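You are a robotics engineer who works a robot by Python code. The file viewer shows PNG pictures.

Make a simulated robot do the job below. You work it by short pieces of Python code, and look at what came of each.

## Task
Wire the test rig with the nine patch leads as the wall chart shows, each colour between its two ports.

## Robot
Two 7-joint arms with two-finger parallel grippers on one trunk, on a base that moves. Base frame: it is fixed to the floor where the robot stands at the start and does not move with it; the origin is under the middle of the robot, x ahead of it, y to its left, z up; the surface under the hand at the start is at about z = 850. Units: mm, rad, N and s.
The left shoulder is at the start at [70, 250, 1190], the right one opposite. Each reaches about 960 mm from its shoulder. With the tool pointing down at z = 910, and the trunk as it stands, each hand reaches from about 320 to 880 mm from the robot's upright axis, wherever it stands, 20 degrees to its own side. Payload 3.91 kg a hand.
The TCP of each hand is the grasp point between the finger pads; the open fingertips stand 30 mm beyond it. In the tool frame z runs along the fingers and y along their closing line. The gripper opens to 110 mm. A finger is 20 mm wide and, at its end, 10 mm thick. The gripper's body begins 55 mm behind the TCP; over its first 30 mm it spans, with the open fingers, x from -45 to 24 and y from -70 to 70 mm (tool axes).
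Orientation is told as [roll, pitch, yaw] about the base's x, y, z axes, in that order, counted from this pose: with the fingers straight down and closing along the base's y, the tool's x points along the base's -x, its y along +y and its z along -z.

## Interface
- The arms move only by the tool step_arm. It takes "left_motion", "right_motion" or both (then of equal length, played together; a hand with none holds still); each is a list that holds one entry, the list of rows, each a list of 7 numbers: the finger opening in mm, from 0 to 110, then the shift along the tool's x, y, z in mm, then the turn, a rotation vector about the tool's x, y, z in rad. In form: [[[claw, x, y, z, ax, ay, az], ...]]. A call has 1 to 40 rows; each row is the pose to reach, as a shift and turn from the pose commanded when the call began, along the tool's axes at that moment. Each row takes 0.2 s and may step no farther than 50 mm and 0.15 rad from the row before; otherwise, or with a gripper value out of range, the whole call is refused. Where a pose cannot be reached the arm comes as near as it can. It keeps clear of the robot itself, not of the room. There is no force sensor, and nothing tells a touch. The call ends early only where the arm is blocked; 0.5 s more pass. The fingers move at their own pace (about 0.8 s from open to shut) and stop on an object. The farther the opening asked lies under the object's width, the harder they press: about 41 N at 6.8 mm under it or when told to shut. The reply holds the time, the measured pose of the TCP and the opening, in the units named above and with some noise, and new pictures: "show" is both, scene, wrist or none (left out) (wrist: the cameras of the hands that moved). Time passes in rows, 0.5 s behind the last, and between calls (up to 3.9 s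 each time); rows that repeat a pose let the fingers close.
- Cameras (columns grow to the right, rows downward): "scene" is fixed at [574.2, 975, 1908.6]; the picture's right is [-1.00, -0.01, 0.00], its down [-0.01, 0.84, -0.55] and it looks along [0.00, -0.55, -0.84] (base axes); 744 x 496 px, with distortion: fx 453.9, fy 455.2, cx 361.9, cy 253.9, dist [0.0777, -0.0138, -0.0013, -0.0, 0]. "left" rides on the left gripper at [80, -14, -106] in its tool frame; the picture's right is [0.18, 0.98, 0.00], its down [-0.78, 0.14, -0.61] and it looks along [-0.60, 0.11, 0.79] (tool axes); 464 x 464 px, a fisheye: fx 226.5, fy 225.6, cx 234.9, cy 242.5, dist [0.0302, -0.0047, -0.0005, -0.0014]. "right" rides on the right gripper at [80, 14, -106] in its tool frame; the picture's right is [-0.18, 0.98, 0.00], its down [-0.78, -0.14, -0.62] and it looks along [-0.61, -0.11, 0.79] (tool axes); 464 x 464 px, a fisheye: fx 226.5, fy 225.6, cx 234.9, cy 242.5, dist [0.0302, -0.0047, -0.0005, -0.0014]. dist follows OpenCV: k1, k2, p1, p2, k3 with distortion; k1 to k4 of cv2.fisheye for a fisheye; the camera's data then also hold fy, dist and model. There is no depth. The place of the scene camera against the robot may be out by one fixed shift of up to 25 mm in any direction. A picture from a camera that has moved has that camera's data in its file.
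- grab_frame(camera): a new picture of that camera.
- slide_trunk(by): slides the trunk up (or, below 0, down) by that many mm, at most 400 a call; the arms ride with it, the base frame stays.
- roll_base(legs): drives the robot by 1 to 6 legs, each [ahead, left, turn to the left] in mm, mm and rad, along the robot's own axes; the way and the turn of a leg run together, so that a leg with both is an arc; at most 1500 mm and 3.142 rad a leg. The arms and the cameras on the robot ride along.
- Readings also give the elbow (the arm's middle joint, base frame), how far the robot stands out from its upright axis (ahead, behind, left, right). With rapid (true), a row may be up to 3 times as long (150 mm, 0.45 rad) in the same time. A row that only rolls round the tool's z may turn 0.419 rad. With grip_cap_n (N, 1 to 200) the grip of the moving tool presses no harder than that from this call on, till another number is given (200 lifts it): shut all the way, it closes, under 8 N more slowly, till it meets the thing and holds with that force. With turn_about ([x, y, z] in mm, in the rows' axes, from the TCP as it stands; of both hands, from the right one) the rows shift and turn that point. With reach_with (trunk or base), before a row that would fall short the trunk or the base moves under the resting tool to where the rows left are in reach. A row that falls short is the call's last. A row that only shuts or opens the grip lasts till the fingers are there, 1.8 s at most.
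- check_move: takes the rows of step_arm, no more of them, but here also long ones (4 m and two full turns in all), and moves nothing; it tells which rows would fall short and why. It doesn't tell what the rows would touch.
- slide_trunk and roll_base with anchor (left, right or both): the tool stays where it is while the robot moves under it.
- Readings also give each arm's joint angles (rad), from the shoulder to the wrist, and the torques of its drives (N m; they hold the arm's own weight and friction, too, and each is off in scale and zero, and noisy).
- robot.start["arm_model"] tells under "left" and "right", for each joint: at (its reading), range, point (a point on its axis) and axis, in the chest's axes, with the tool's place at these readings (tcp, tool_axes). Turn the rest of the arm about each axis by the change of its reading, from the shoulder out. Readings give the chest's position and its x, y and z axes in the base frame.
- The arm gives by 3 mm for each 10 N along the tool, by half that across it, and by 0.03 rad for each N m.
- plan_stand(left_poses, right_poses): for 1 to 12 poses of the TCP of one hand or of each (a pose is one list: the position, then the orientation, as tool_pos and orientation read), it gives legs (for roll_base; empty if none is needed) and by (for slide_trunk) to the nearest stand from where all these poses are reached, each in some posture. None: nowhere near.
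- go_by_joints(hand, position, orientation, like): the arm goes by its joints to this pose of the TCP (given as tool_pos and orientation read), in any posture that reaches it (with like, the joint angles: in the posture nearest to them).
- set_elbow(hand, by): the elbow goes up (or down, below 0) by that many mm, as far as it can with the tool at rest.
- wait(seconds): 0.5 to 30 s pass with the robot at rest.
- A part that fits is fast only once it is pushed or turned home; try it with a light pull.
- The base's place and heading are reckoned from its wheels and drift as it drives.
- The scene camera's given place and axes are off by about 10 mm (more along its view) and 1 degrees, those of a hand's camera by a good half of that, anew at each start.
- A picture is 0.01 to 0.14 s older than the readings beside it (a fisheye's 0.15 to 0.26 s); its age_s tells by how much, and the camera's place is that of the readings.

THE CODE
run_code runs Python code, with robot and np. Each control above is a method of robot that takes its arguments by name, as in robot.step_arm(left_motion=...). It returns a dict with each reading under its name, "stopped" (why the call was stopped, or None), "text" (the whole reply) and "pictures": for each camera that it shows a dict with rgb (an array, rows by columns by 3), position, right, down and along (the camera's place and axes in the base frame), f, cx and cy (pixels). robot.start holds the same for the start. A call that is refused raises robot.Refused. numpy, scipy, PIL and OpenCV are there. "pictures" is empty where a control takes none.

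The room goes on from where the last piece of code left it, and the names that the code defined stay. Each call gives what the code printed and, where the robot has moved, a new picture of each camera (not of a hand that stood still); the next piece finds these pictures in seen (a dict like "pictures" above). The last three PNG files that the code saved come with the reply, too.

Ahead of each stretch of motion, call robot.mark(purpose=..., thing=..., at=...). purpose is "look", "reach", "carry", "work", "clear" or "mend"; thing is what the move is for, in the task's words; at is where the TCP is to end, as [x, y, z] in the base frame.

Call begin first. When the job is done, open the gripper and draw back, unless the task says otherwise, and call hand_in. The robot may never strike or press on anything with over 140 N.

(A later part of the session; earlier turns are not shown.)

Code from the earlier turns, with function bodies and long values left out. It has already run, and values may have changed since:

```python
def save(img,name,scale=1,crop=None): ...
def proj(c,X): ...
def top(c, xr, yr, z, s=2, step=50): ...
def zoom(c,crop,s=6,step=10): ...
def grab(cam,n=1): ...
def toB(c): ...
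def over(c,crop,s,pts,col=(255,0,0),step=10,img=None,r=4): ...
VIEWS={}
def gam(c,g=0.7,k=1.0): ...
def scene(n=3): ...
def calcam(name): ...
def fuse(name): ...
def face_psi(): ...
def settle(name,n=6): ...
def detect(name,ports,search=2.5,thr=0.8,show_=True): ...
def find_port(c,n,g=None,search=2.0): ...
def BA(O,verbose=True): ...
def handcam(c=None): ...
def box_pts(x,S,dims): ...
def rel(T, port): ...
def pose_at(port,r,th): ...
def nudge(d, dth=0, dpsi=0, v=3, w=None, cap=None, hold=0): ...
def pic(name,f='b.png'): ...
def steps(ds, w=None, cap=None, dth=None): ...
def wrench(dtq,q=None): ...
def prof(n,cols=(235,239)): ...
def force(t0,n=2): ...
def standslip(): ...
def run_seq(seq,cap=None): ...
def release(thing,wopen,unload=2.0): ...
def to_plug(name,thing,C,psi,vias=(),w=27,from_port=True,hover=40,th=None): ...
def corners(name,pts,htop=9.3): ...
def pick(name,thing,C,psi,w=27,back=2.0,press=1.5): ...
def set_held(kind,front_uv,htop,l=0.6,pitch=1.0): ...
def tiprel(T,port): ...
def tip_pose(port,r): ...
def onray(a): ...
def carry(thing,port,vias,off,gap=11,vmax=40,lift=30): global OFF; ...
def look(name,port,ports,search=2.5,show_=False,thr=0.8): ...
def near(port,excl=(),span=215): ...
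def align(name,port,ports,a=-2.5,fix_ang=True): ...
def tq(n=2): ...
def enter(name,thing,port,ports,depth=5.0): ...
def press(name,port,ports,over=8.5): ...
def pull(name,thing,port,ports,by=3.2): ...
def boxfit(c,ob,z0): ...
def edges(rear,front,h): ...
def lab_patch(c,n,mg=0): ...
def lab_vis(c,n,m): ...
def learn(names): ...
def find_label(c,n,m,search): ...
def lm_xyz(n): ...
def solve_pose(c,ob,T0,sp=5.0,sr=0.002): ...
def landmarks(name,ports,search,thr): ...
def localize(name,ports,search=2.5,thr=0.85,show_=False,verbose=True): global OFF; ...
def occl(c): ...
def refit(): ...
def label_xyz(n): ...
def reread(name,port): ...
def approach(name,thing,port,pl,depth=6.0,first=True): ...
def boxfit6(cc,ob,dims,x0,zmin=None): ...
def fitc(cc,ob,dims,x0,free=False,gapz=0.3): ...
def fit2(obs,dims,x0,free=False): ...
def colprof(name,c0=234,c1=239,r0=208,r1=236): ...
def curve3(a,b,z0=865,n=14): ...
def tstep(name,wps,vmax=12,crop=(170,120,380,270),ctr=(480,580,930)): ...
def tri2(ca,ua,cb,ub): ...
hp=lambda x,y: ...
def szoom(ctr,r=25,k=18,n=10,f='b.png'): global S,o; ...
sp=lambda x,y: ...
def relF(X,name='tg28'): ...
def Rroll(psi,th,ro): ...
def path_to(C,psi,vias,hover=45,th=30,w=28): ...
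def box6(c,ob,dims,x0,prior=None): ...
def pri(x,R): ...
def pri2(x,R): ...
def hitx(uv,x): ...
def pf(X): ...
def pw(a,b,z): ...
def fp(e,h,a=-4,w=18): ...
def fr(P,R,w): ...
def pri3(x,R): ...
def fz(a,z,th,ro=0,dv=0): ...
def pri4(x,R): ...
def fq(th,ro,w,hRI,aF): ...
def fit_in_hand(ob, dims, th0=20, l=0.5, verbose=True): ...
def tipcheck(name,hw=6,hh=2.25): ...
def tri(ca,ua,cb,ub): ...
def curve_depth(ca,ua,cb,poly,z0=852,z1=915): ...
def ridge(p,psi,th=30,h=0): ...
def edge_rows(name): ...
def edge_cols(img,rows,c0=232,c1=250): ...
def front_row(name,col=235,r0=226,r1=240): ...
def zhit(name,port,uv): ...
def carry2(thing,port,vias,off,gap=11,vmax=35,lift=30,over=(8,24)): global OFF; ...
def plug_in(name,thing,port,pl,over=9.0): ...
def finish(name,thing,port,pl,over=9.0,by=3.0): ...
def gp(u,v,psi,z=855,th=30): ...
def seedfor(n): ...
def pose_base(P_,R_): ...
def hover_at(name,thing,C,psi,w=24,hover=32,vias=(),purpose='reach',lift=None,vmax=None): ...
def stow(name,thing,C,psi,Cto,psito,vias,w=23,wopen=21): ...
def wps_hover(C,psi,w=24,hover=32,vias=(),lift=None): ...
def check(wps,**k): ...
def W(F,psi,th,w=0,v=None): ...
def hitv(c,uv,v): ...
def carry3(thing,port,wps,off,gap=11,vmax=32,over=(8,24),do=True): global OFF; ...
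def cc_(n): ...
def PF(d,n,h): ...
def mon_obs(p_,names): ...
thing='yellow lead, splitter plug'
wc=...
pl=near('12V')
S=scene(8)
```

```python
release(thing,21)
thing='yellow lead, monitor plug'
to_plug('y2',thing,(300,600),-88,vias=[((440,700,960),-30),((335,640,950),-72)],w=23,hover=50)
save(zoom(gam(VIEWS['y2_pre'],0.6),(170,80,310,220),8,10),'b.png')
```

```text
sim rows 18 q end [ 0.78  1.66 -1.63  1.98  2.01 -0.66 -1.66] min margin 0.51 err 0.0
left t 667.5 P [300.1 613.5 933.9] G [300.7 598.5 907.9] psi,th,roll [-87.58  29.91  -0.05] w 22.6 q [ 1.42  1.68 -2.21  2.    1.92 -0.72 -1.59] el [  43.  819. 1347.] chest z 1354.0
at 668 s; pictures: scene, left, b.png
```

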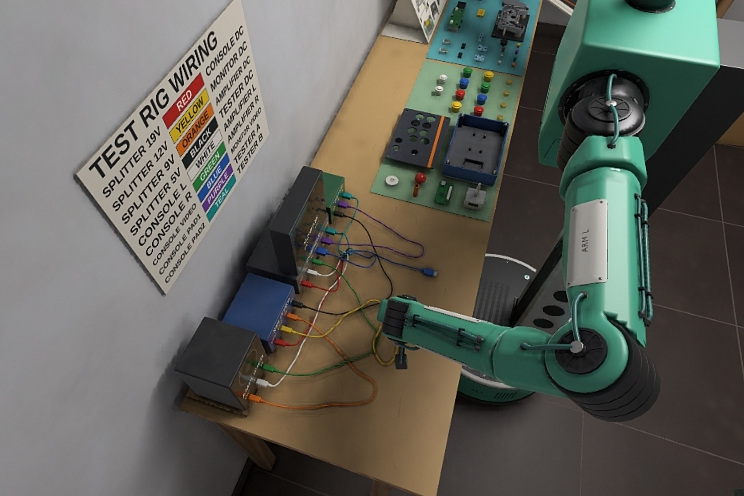

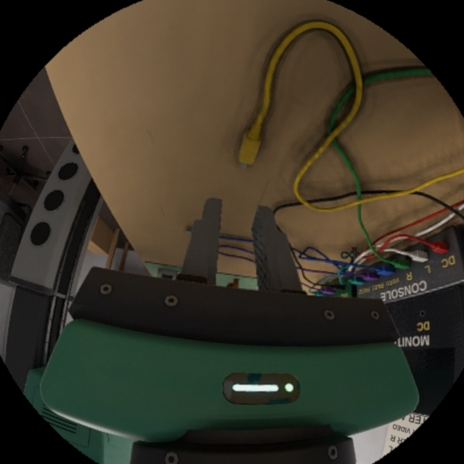

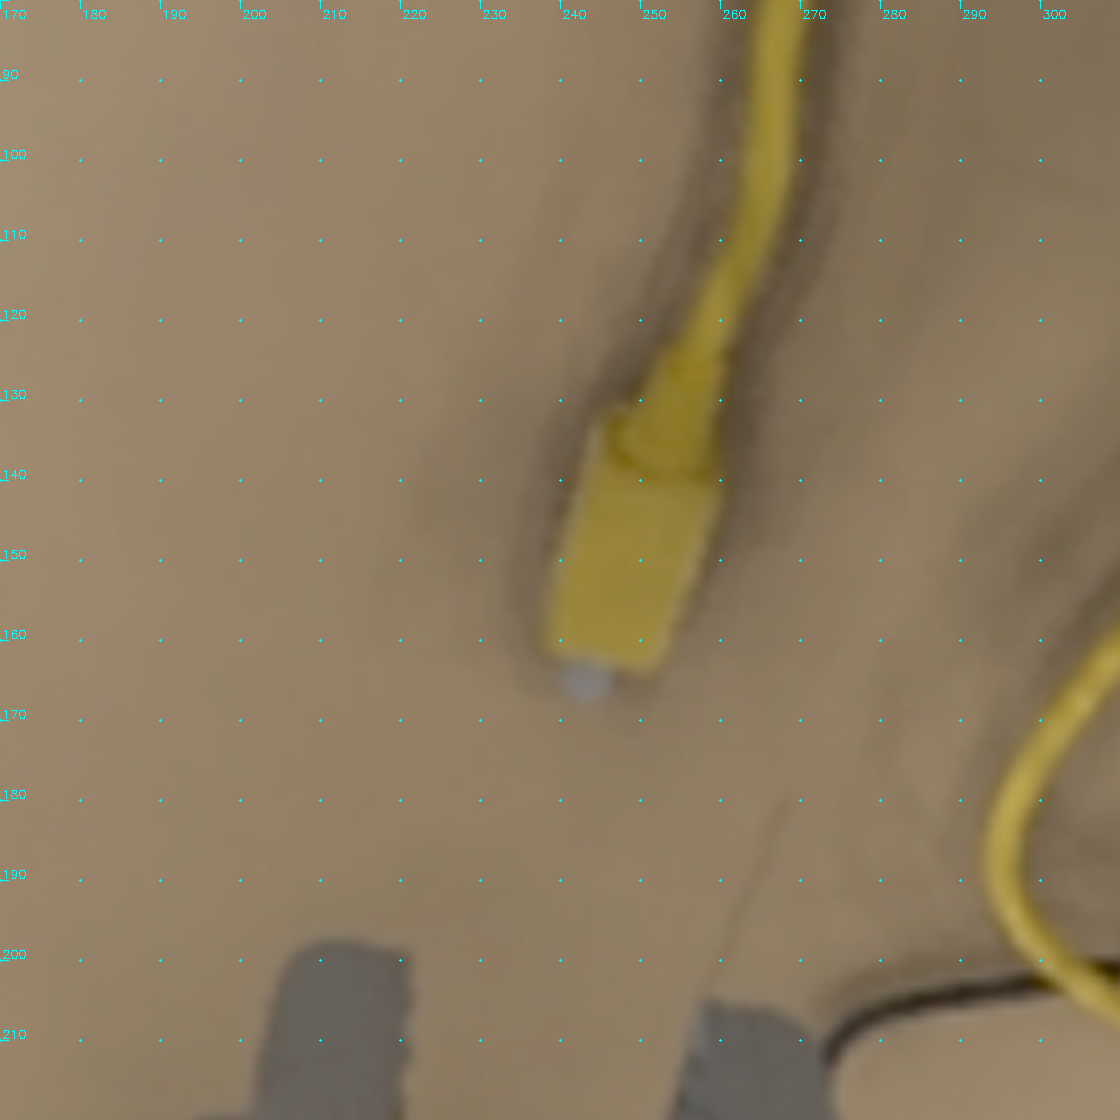

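```python
C,psi=corners('y2_pre',[(244.4,137.6),(260.2,140.6),(238.4,161.4),(252.4,164.0)],9.3)
pick('y2',thing,C,psi,w=22.6)
a=VIEWS['y2_grip']['rgb'][206:238,235:239].astype(float).mean(1); print((a[:,1]-a[:,2]).round(0),a[:,1].round(0),sep='\n')
```

```text
C [302.5 612.5 859.3] psi -87.3 L 26.0 W 11.4 11.4
left t 669.9 P [303.9 630.6 880.9] G [304.6 615.7 854.9] psi,th,roll [-87.63  29.91   0.05] w 22.6 q [ 1.34  1.56 -2.28  1.85  2.09 -0.59 -1.78] el [  90.  816. 1337.] chest z 1354.0
F cmd [302.4  614.52 853.5 ] F meas [304.5  615.11 854.81] [-87.6   29.99   0.03] [ 2.98  5.84  4.1   1.76 -0.17 -0.28  0.2 ]
grip [303.24 615.99 853.78] [-87.64  30.01  -0.03] w 10.6
[48. 48. 48. 47. 45. 41. 37. 36. 44. 50. 54. 54. 55. 56. 56. 57. 56. 56. 57. 57. 58. 58. 58. 54. 46. 34. 26. 23. 22. 22. 22. 22.]
[54. 54. 54. 54. 53. 46. 38. 36. 46. 63. 73. 74. 74. 76. 77. 78. 77. 77. 78. 80. 81. 82. 84. 86. 85. 73. 68. 68. 68. 70. 70. 71.]
at 671 s; pictures: scene, left, a.png
```

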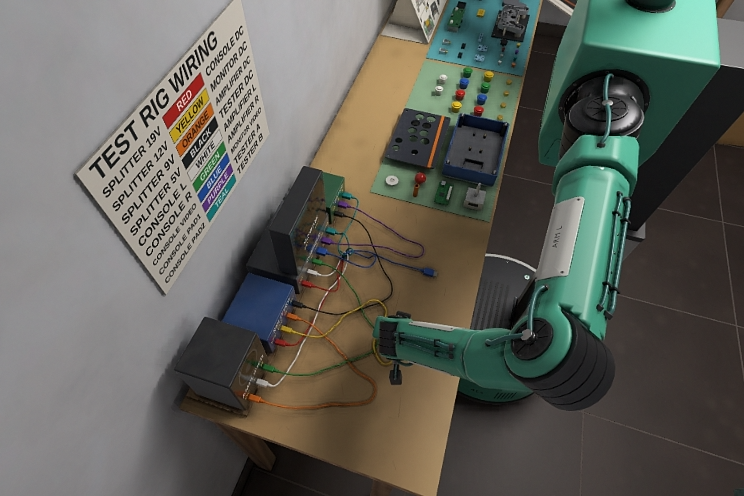

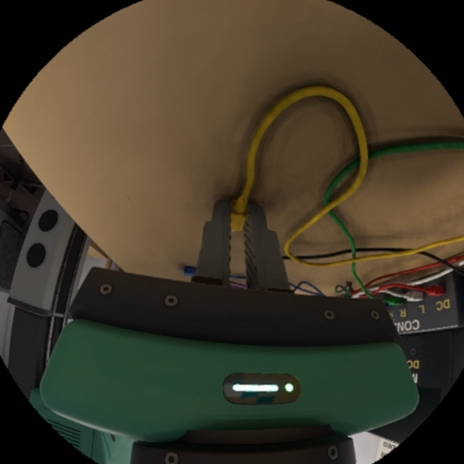

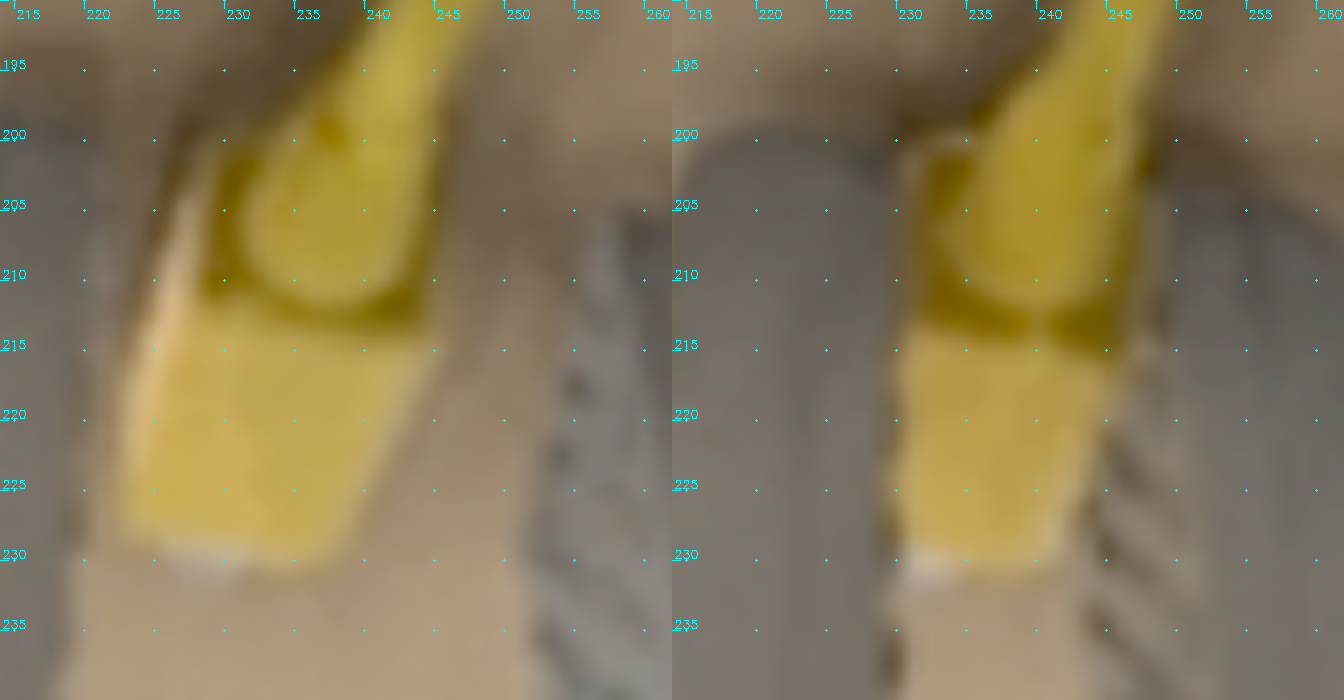

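```python
set_held('DC',(236,230.5),3.3,pitch=1)
fuse('y2_grip')
carry2(thing,'monDC',[((330,605,950),-70),((420,580,1015),-35),((500,548,1010),-5)],(4.5,-1.8,-0.5),gap=11,over=(10,12))
pl=near('monDC'); print(pl)
r=look('y2_a','monDC',pl,5,True); pic('y2_a')
save(over(gam(VIEWS['y2_a']),(0,60,464,330),3.2,proj(calcam('y2_a'),[lm_xyz(n) for n in VIEWS['y2_a']['ob']]),step=0),'ports.png')
```

```text
shoulder a 18.6 tip [27.31  0.6  -1.65] slope 0.46
sim rows 18 q end [ 0.86  1.27 -1.32  2.06  0.69 -0.96  1.06] min margin 0.30 err 0.0
left t 675.5 P [523.5 541.5 993.3] G [538.9 541.6 967.6] psi,th,roll [ 0.18 31.05  0.2 ] w 10.6 q [ 1.3   1.27 -1.84  2.07  0.66 -0.88  1.21] el [ 204.  792. 1315.] chest z 1353.0
['monV']
y2_a n 12 median 0.05 max 0.21 [] OFF [ 4.1 -2.4  2.6] drot [0.0004 0.0006 0.0051]
  tip [-11.8    1.08   5.63] off ray [1.08 0.16] ang [ 0.09 31.09  0.19] w 10.6
at 676 s; pictures: scene, left, b.png, ports.png
```

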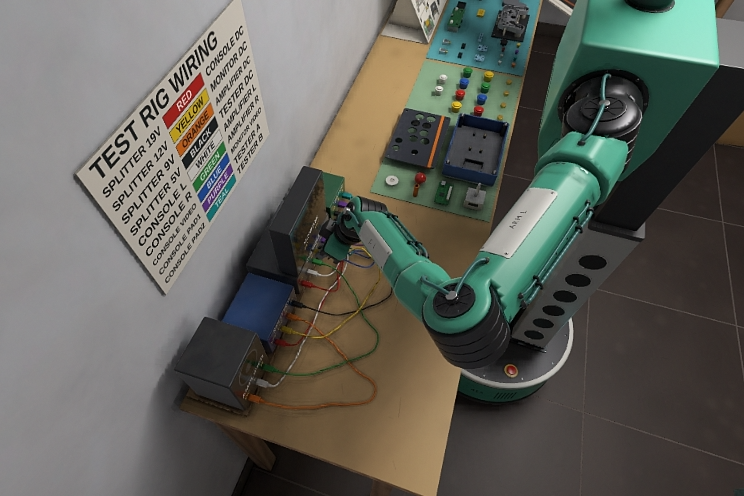

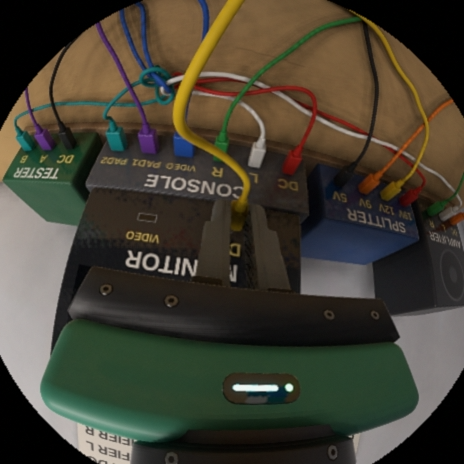

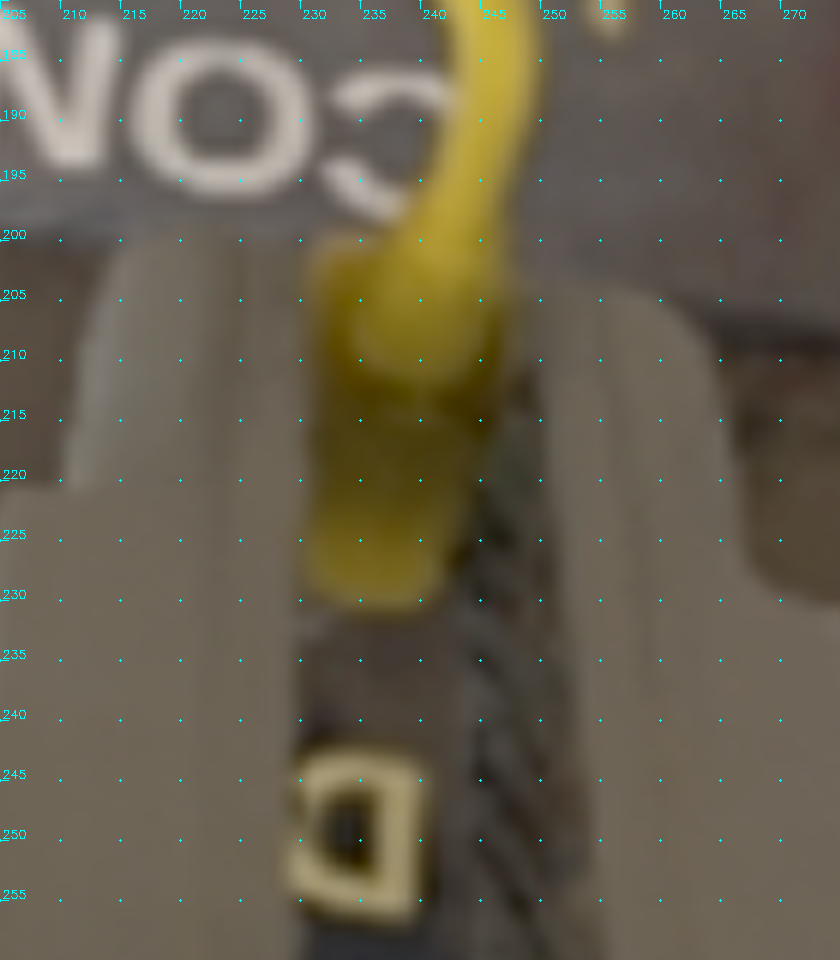

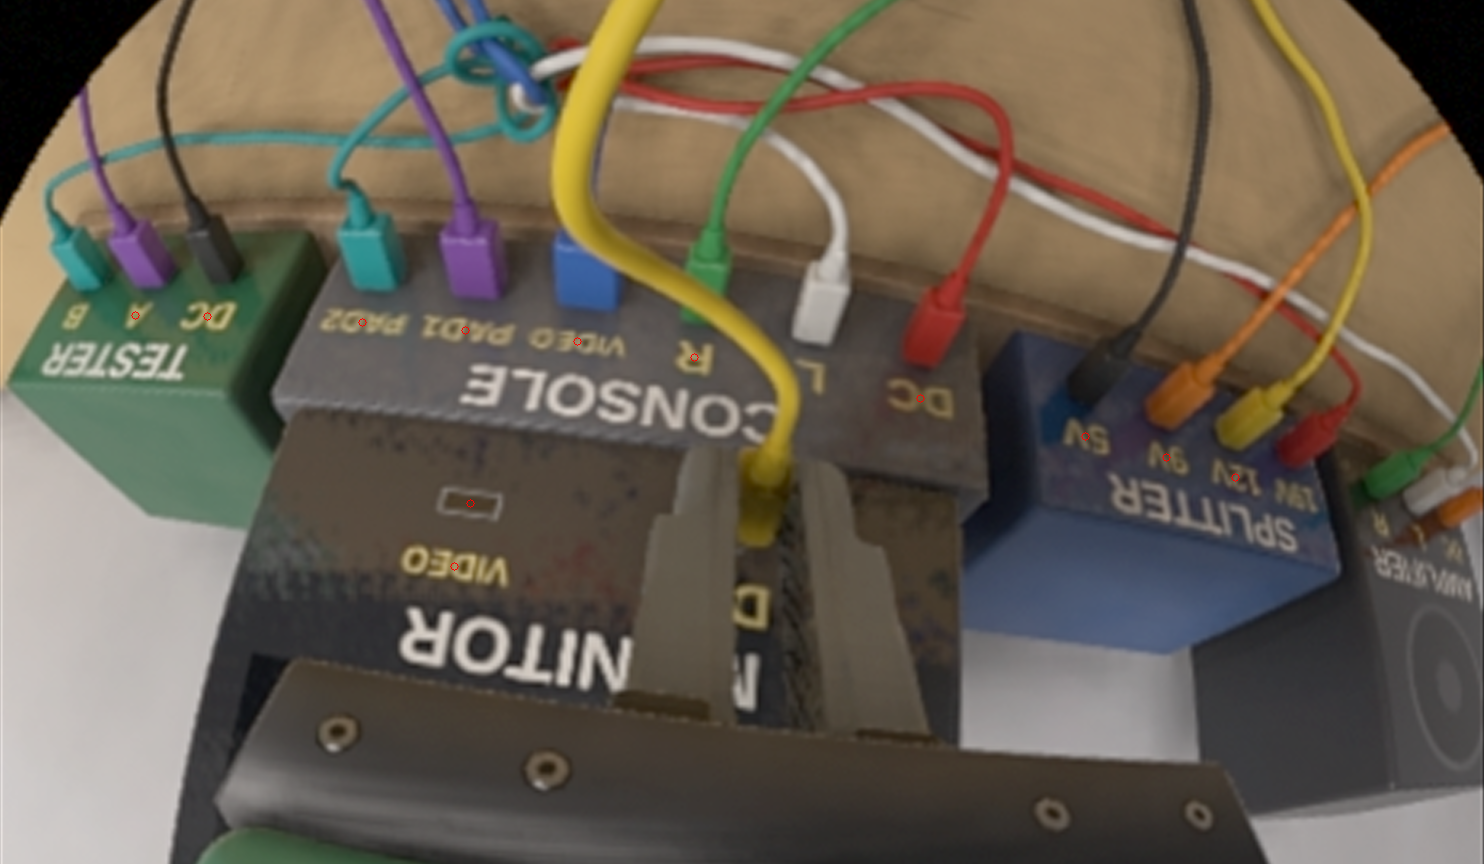

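```python
plug_in('y2',thing,'monDC',pl)
```

```text
y2_b n 13 median 0.09 max 0.22 [] OFF [ 4.  -1.7  1.4] drot [0.0003 0.0004 0.0046]
  tip [-2.11 -0.16  0.8 ] off ray [-0.16 -0.18] ang [ 0.06 31.1   0.18] w 10.6
y2_c n 12 median 0.06 max 0.21 [] OFF [ 4.8 -1.6  1.4] drot [0.0006 0.0006 0.0032]
  tip [3.05 0.09 0.42] off ray [0.09 1.84] ang [ 0.17 30.38  0.01] w 10.6
  force [7.2 0.1 0.1]
y2_d n 12 median 0.06 max 0.16 [] OFF [ 5.4 -0.8  1.6] drot [0.0005 0.0003 0.0038]
  tip [8.54 0.04 0.39] off ray [0.04 4.35] ang [ 0.15 29.86 -0.02] w 10.6
  expected home 7.8 force [16.1  0.6  1.2]
y2_e n 12 median 0.06 max 0.21 [] OFF [ 4.7 -1.7  1.4] drot [-0.0002  0.001   0.0026]
  tip [8.47 0.05 0.5 ] off ray [0.05 4.43] ang [ 0.17 30.98  0.06] w 10.6
  moved by -0.07 force [-3.9 -0.6  2.5]
HOLDS
True {'ampDC', '9V', 'ampR', 'conL', '12V', 'monDC', '19V', 'tDC', 'PAD1', 'conR', 'PAD2', 'conV', 'tA', 'tB', 'ampL', '5V', 'conDC'}
at 683 s; pictures: scene, left, b.png
```

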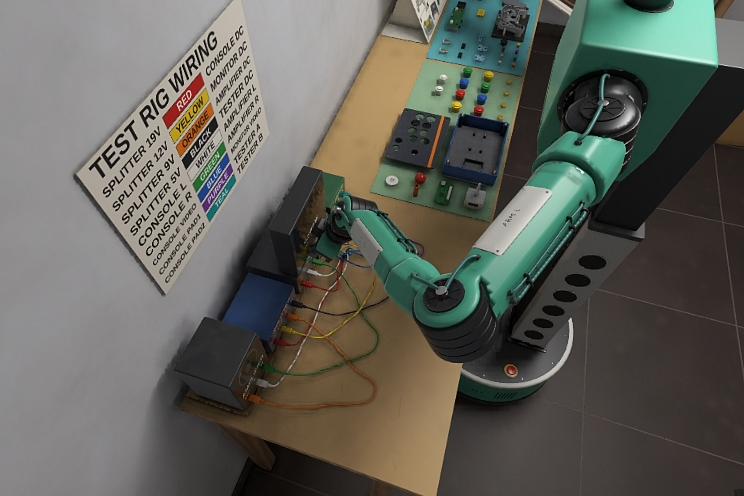

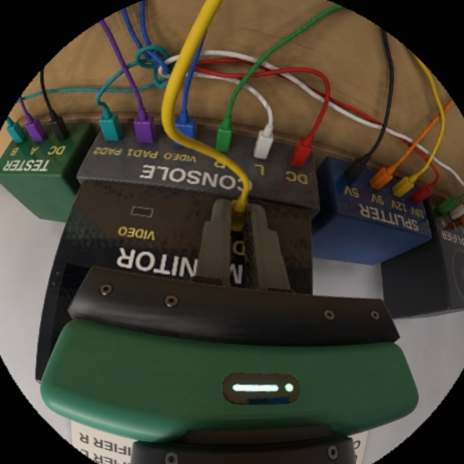

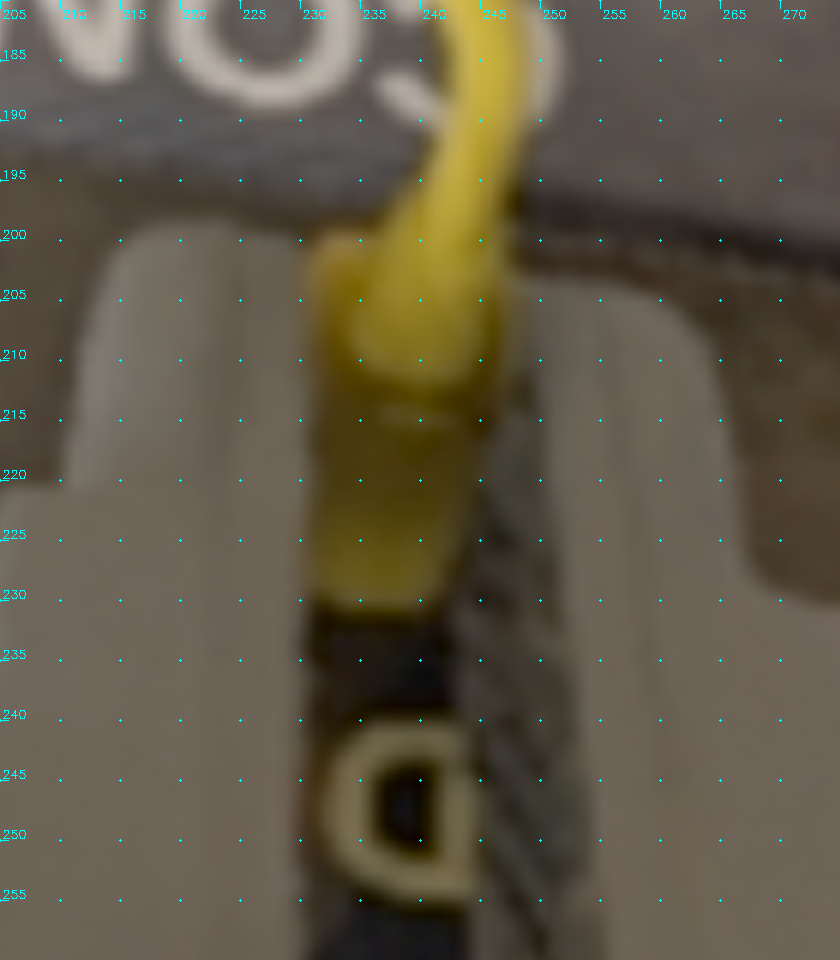

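```python
print(zhit('y2_e','monDC',(235,230.6)))
S=scene(10); save(zoom(gam(S),(310,220,420,340),9,10),'a.png')
save(zoom(gam(VIEWS['y2_e'],0.6),(100,0,330,220),4.5,20),'b.png')
cR=toB(grab('right',4)[0]); save(zoom(gam(cR,0.6),(110,230,200,290),12,10),'c.png')
```

```text
[0.   1.67 5.36]
at 683 s; pictures: a.png, b.png, c.png
```

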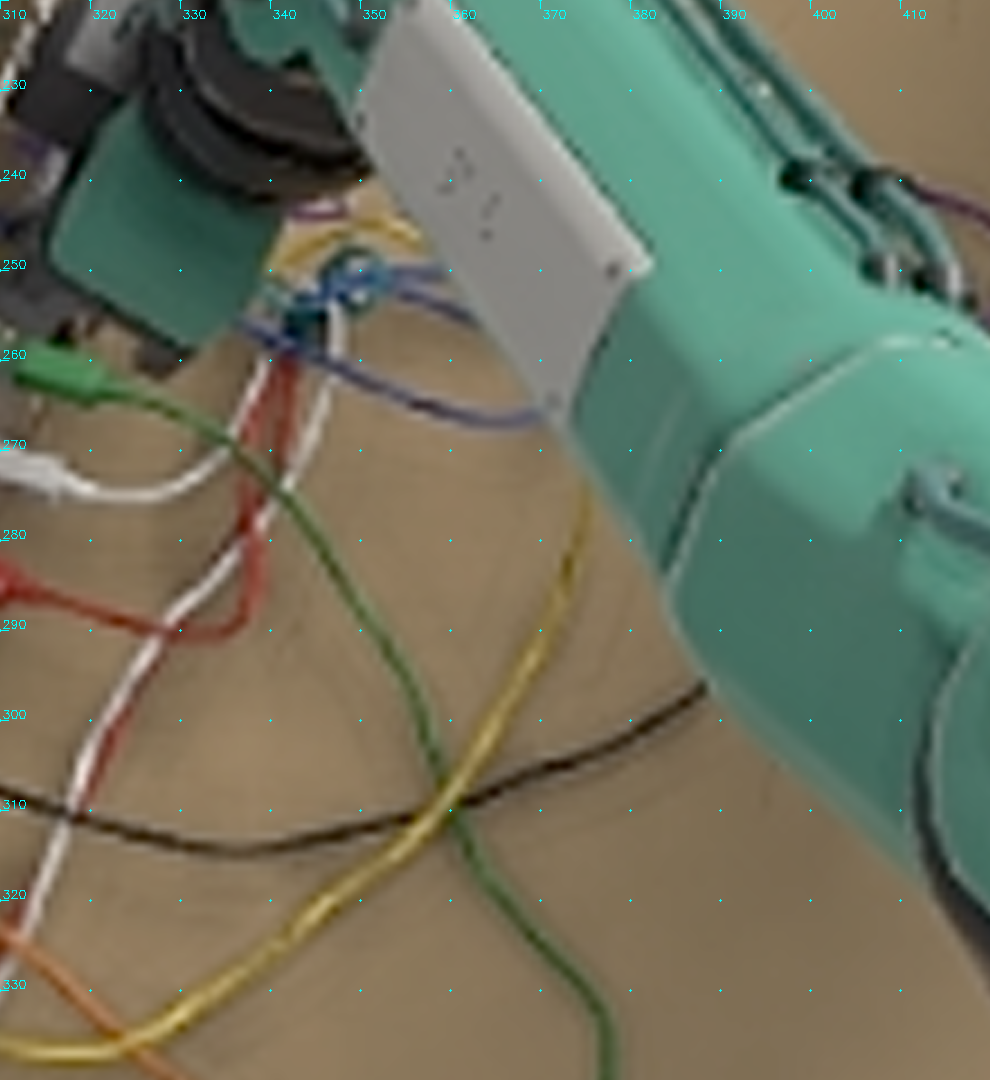

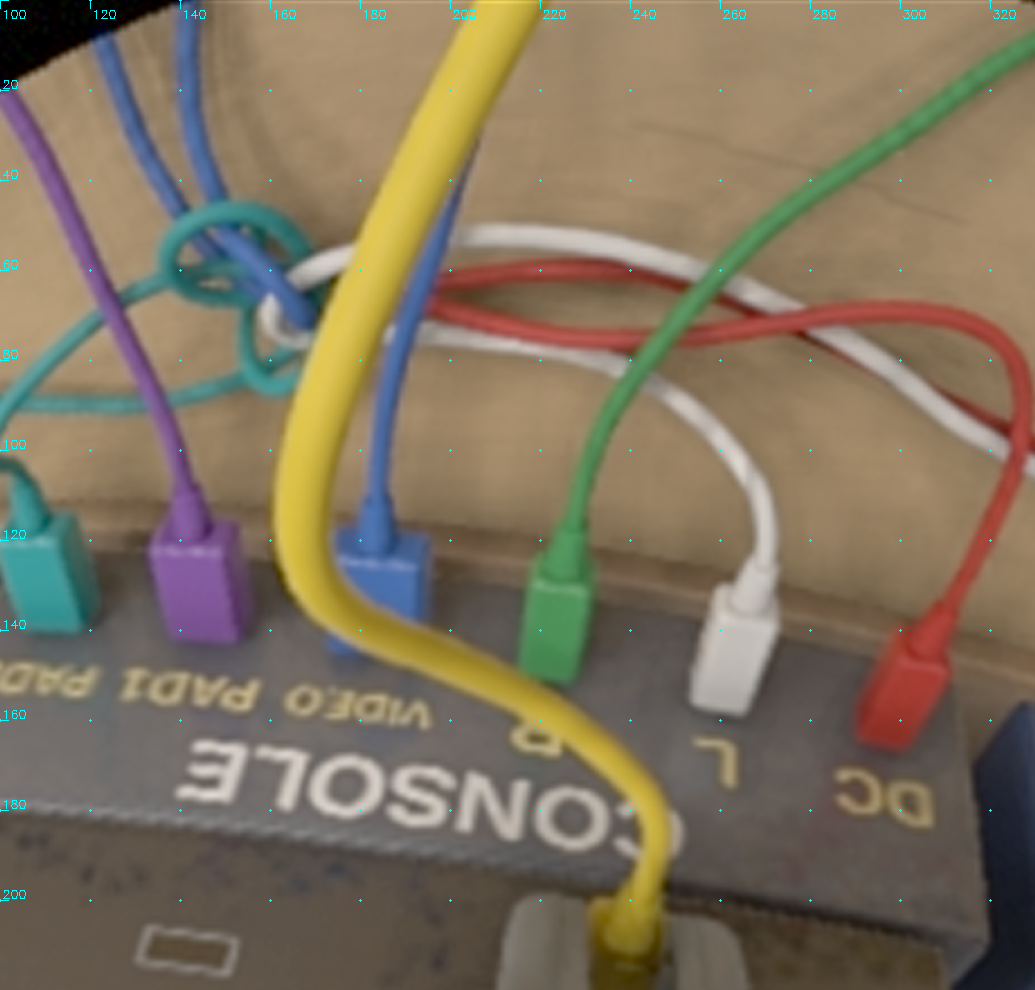

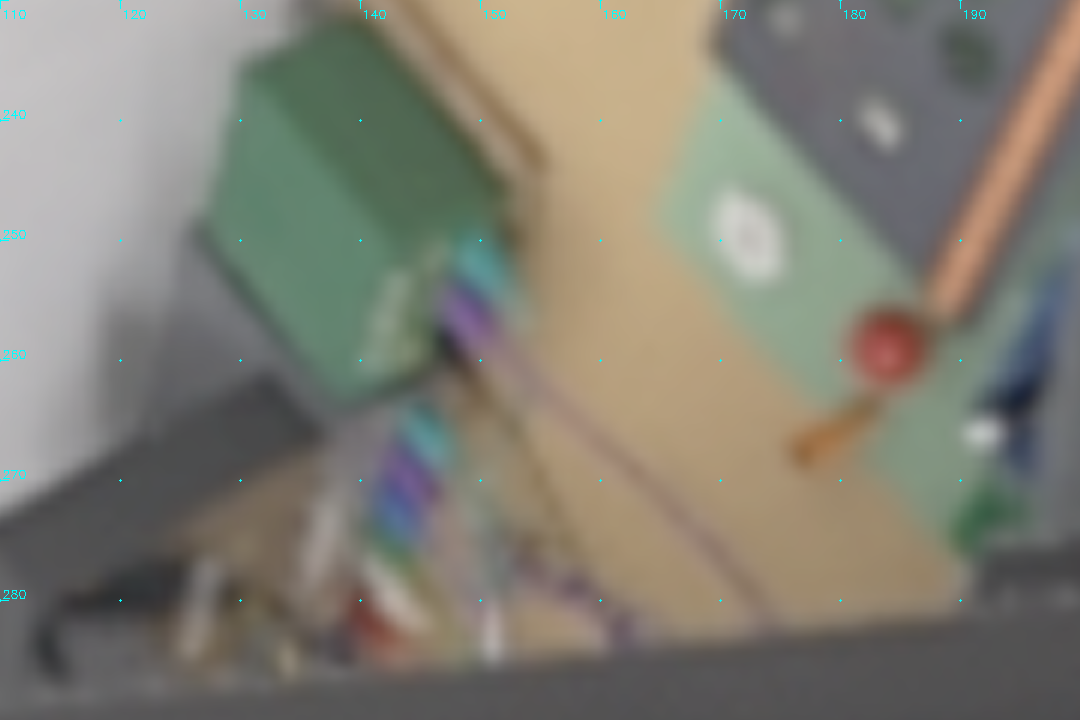

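```python
release(thing,21)
thing='blue lead, monitor plug'
vb=[((450,475,1040),-50),((340,440,1010),-125),((285,438,965),-172)]
to_plug('b2',thing,(272,440),-180,vias=vb,w=31,hover=34)
save(zoom(gam(VIEWS['b2_pre'],0.6),(180,110,300,230),9,10),'b.png')
S=scene(6); save(top(gam(S),(180,620),(230,900),852,1.8,50),'a.png')
```

```text
sim rows 30 q end [ 0.86  1.06 -1.58  2.09  1.42 -1.46 -2.09] min margin 0.27 err 0.0
left t 689.9 P [287.5 437.6 916.5] G [272.3 437.4 890.6] psi,th,roll [-179.66   30.42    0.25] w 30.5 q [ 1.26  1.01 -2.06  2.1   1.53 -1.24 -2.06] el [ 288.  744. 1275.] chest z 1351.0
at 690 s; pictures: scene, left, b.png, a.png
```

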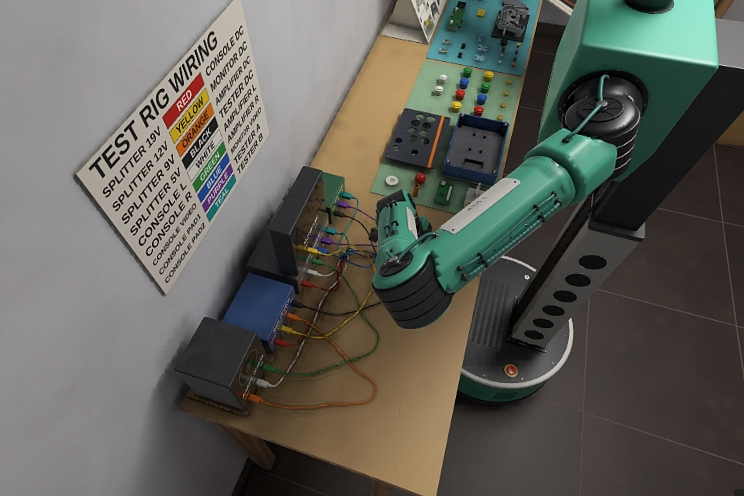

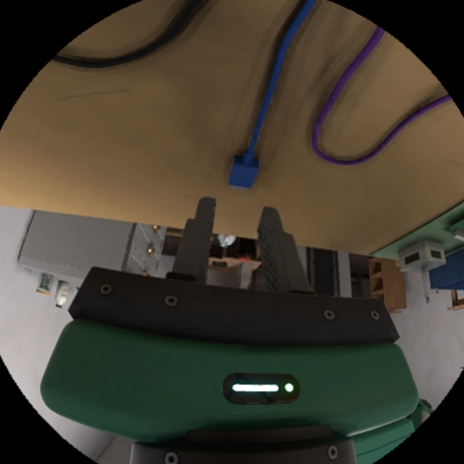

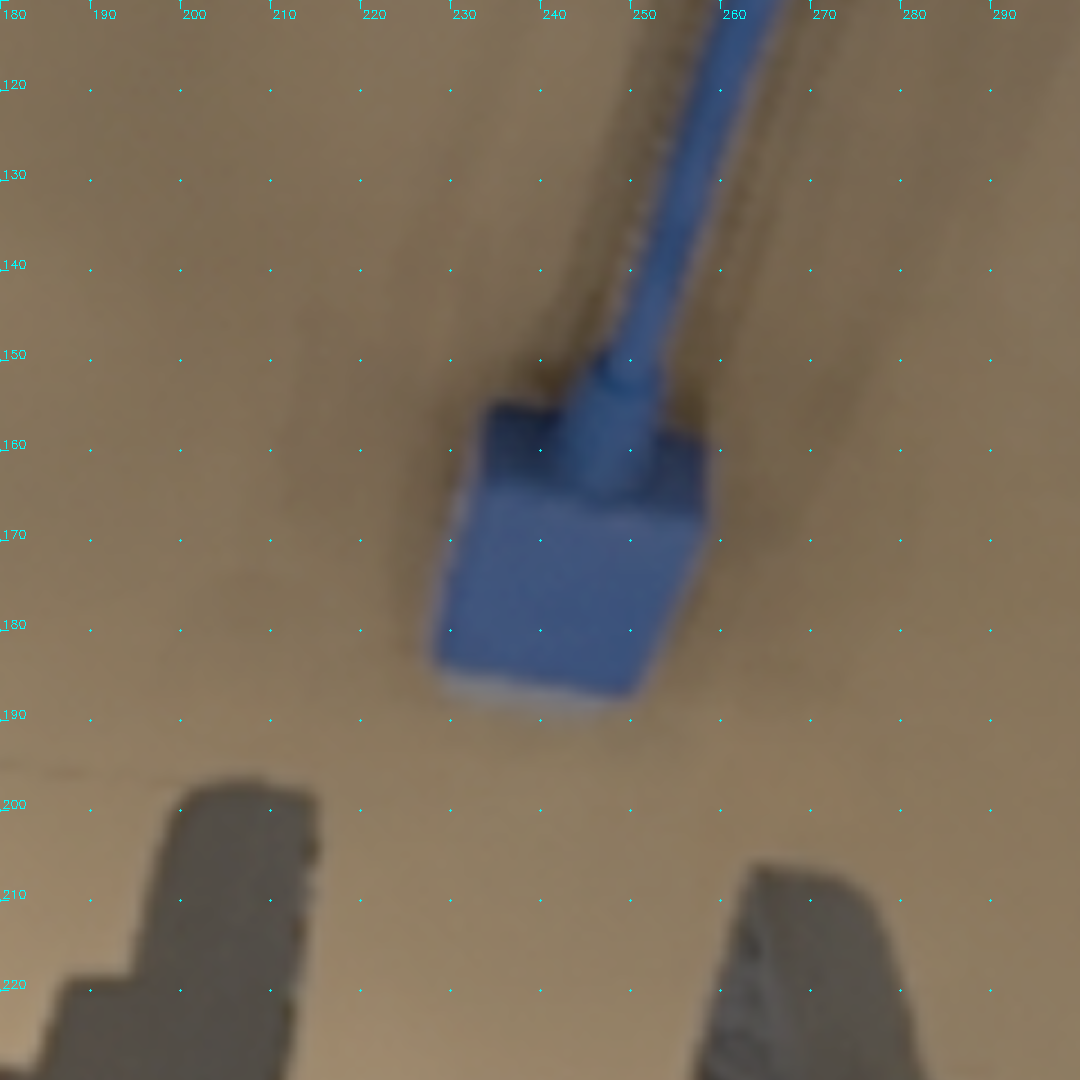

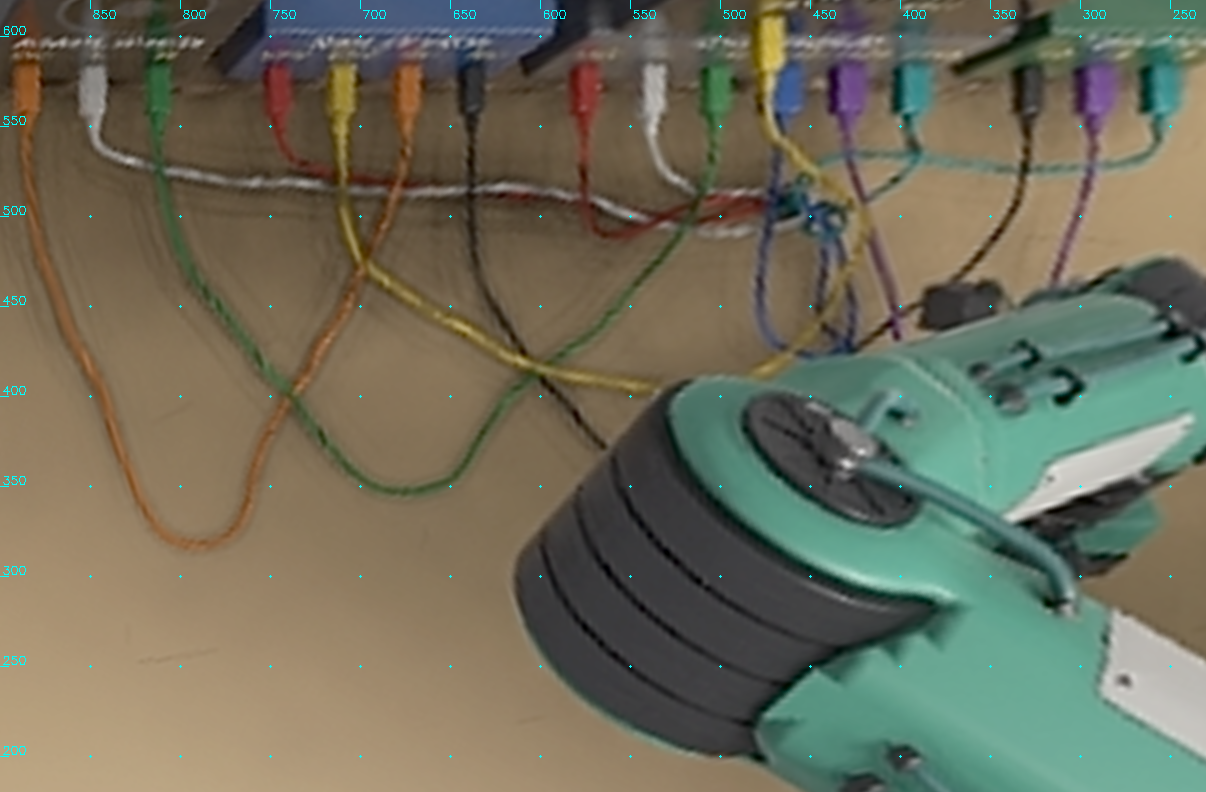

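```python
C,psi=corners('b2_pre',[(232.6,163.2),(259.0,168.0),(227.6,183.8),(250.6,187.6)],9)
psi=psi-360 if psi>0 else psi
pick('b2',thing,C,psi,w=30)
for n in ('b1_grip','b2_grip'):
    a=VIEWS[n]['rgb'][206:238,234:239].astype(float).mean(1); print(n,(a[:,2]-a[:,0]).round(0),a[:,1].round(0),sep='\n')
```

```text
C [276.3 437.6 859. ] psi 179.4 L 24.9 W 18.9 18.5
left t 691.6 P [293.5 437.7 882.1] G [278.6 437.9 856.1] psi,th,roll [179.22  29.79   0.  ] w 30.5 q [ 1.22  0.95 -2.08  2.02  1.49 -1.19 -2.08] el [ 296.  729. 1257.] chest z 1353.0
F cmd [278.32 437.54 853.5 ] F meas [278.48 438.48 855.35] [179.22  29.88  -0.02] [12.06  4.26  6.15  3.42 -0.14  0.44  0.16]
grip [279.64 437.34 854.67] [179.28  29.93  -0.01] w 17.7
b1_grip
[ 26.  27.  27.  27.  27.  27.  28.  31.  35.  39.  43.  45.  46.  46.  47.  47.  49.  50.  51.  52.  52.  52.  52.  47.  33.  11. -14. -32. -41. -44. -45.
 -45.]
[22. 22. 22. 22. 21. 22. 21. 24. 29. 36. 41. 43. 43. 43. 44. 44. 46. 46. 47. 48. 49. 49. 49. 48. 58. 84. 85. 79. 75. 76. 77. 77.]
b2_grip
[ 27.  27.  26.  25.  24.  22.  22.  24.  25.  27.  28.  28.  28.  27.  26.  26.  27.  27.  28.  29.  29.  29.  27.  19.   4. -15. -31. -40. -42. -43. -43.
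 -43.]
[21. 21. 22. 22. 21. 19. 18. 23. 29. 31. 31. 31. 31. 30. 30. 30. 31. 31. 31. 32. 33. 33. 33. 39. 55. 70. 73. 72. 72. 73. 74. 74.]
at 693 s; pictures: scene, left, a.png
```

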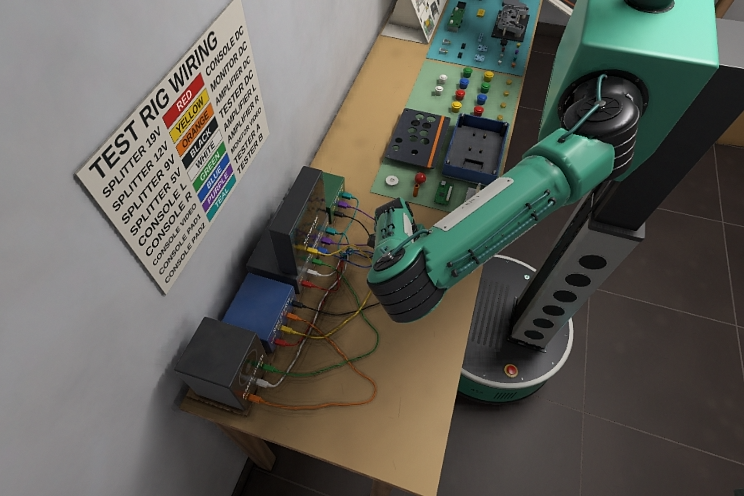

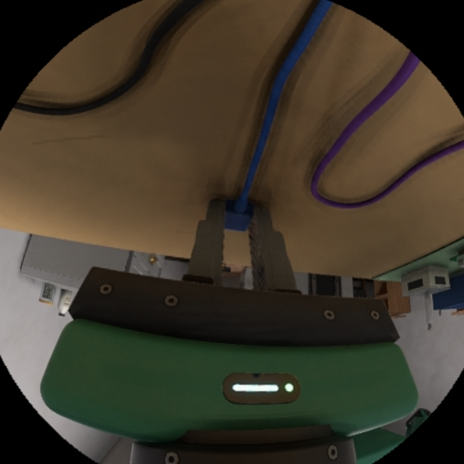

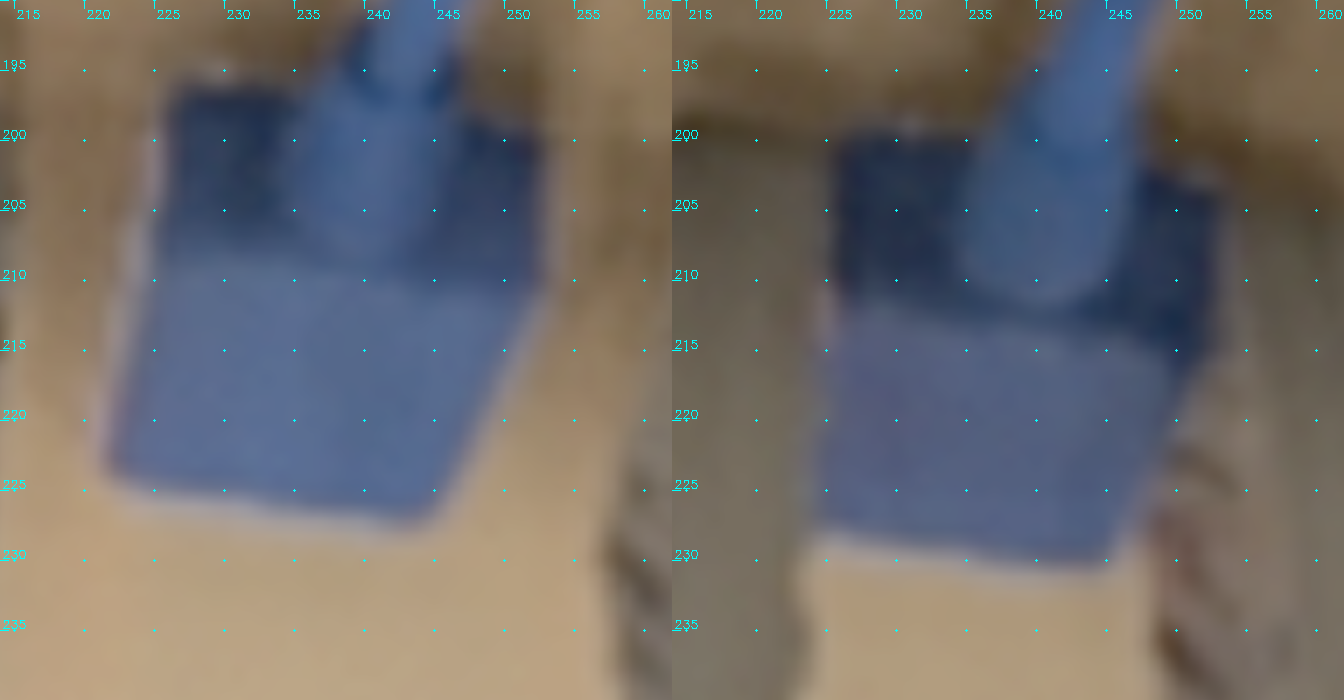

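```python
set_held('HDMI',(236,229.6),3.3,pitch=1)
fuse('b2_grip')
carry2(thing,'monV',[((298,432,935),-160),((345,415,975),-105),((435,420,1005),-40),((505,452,1000),-6)],(4.6,-3.8,1.6),gap=10,over=(8,12),vmax=28,lift=35)
pl=near('monV'); print(pl)
r=look('b2_a','monV',pl,5,True); pic('b2_a')
save(over(gam(VIEWS['b2_a']),(0,0,464,330),3.2,proj(calcam('b2_a'),[lm_xyz(n) for n in VIEWS['b2_a']['ob']]),step=0),'ports.png')
```

```text
shoulder a 17.1 tip [25.07  0.6  -1.64] slope 0.47
sim rows 31 q end [ 0.71  1.1  -1.14  2.1   0.6  -1.16  1.1 ] min margin 0.17 err 0.0
left t 699.2 P [526.7 470.2 992.7] G [542.3 470.4 967. ] psi,th,roll [ 0.29 31.23  0.2 ] w 17.7 q [ 1.18  1.13 -1.7   2.11  0.61 -1.05  1.31] el [ 244.  769. 1279.] chest z 1353.0
[]
b2_a n 9 median 0.08 max 0.11 [] OFF [ 5.  -2.9  1.4] drot [ 0.0017 -0.0002  0.0045]
  tip [-10.48   1.66   5.08] off ray [1.66 0.14] ang [-0.01 31.15  0.24] w 17.7
at 700 s; pictures: scene, left, b.png, ports.png
```

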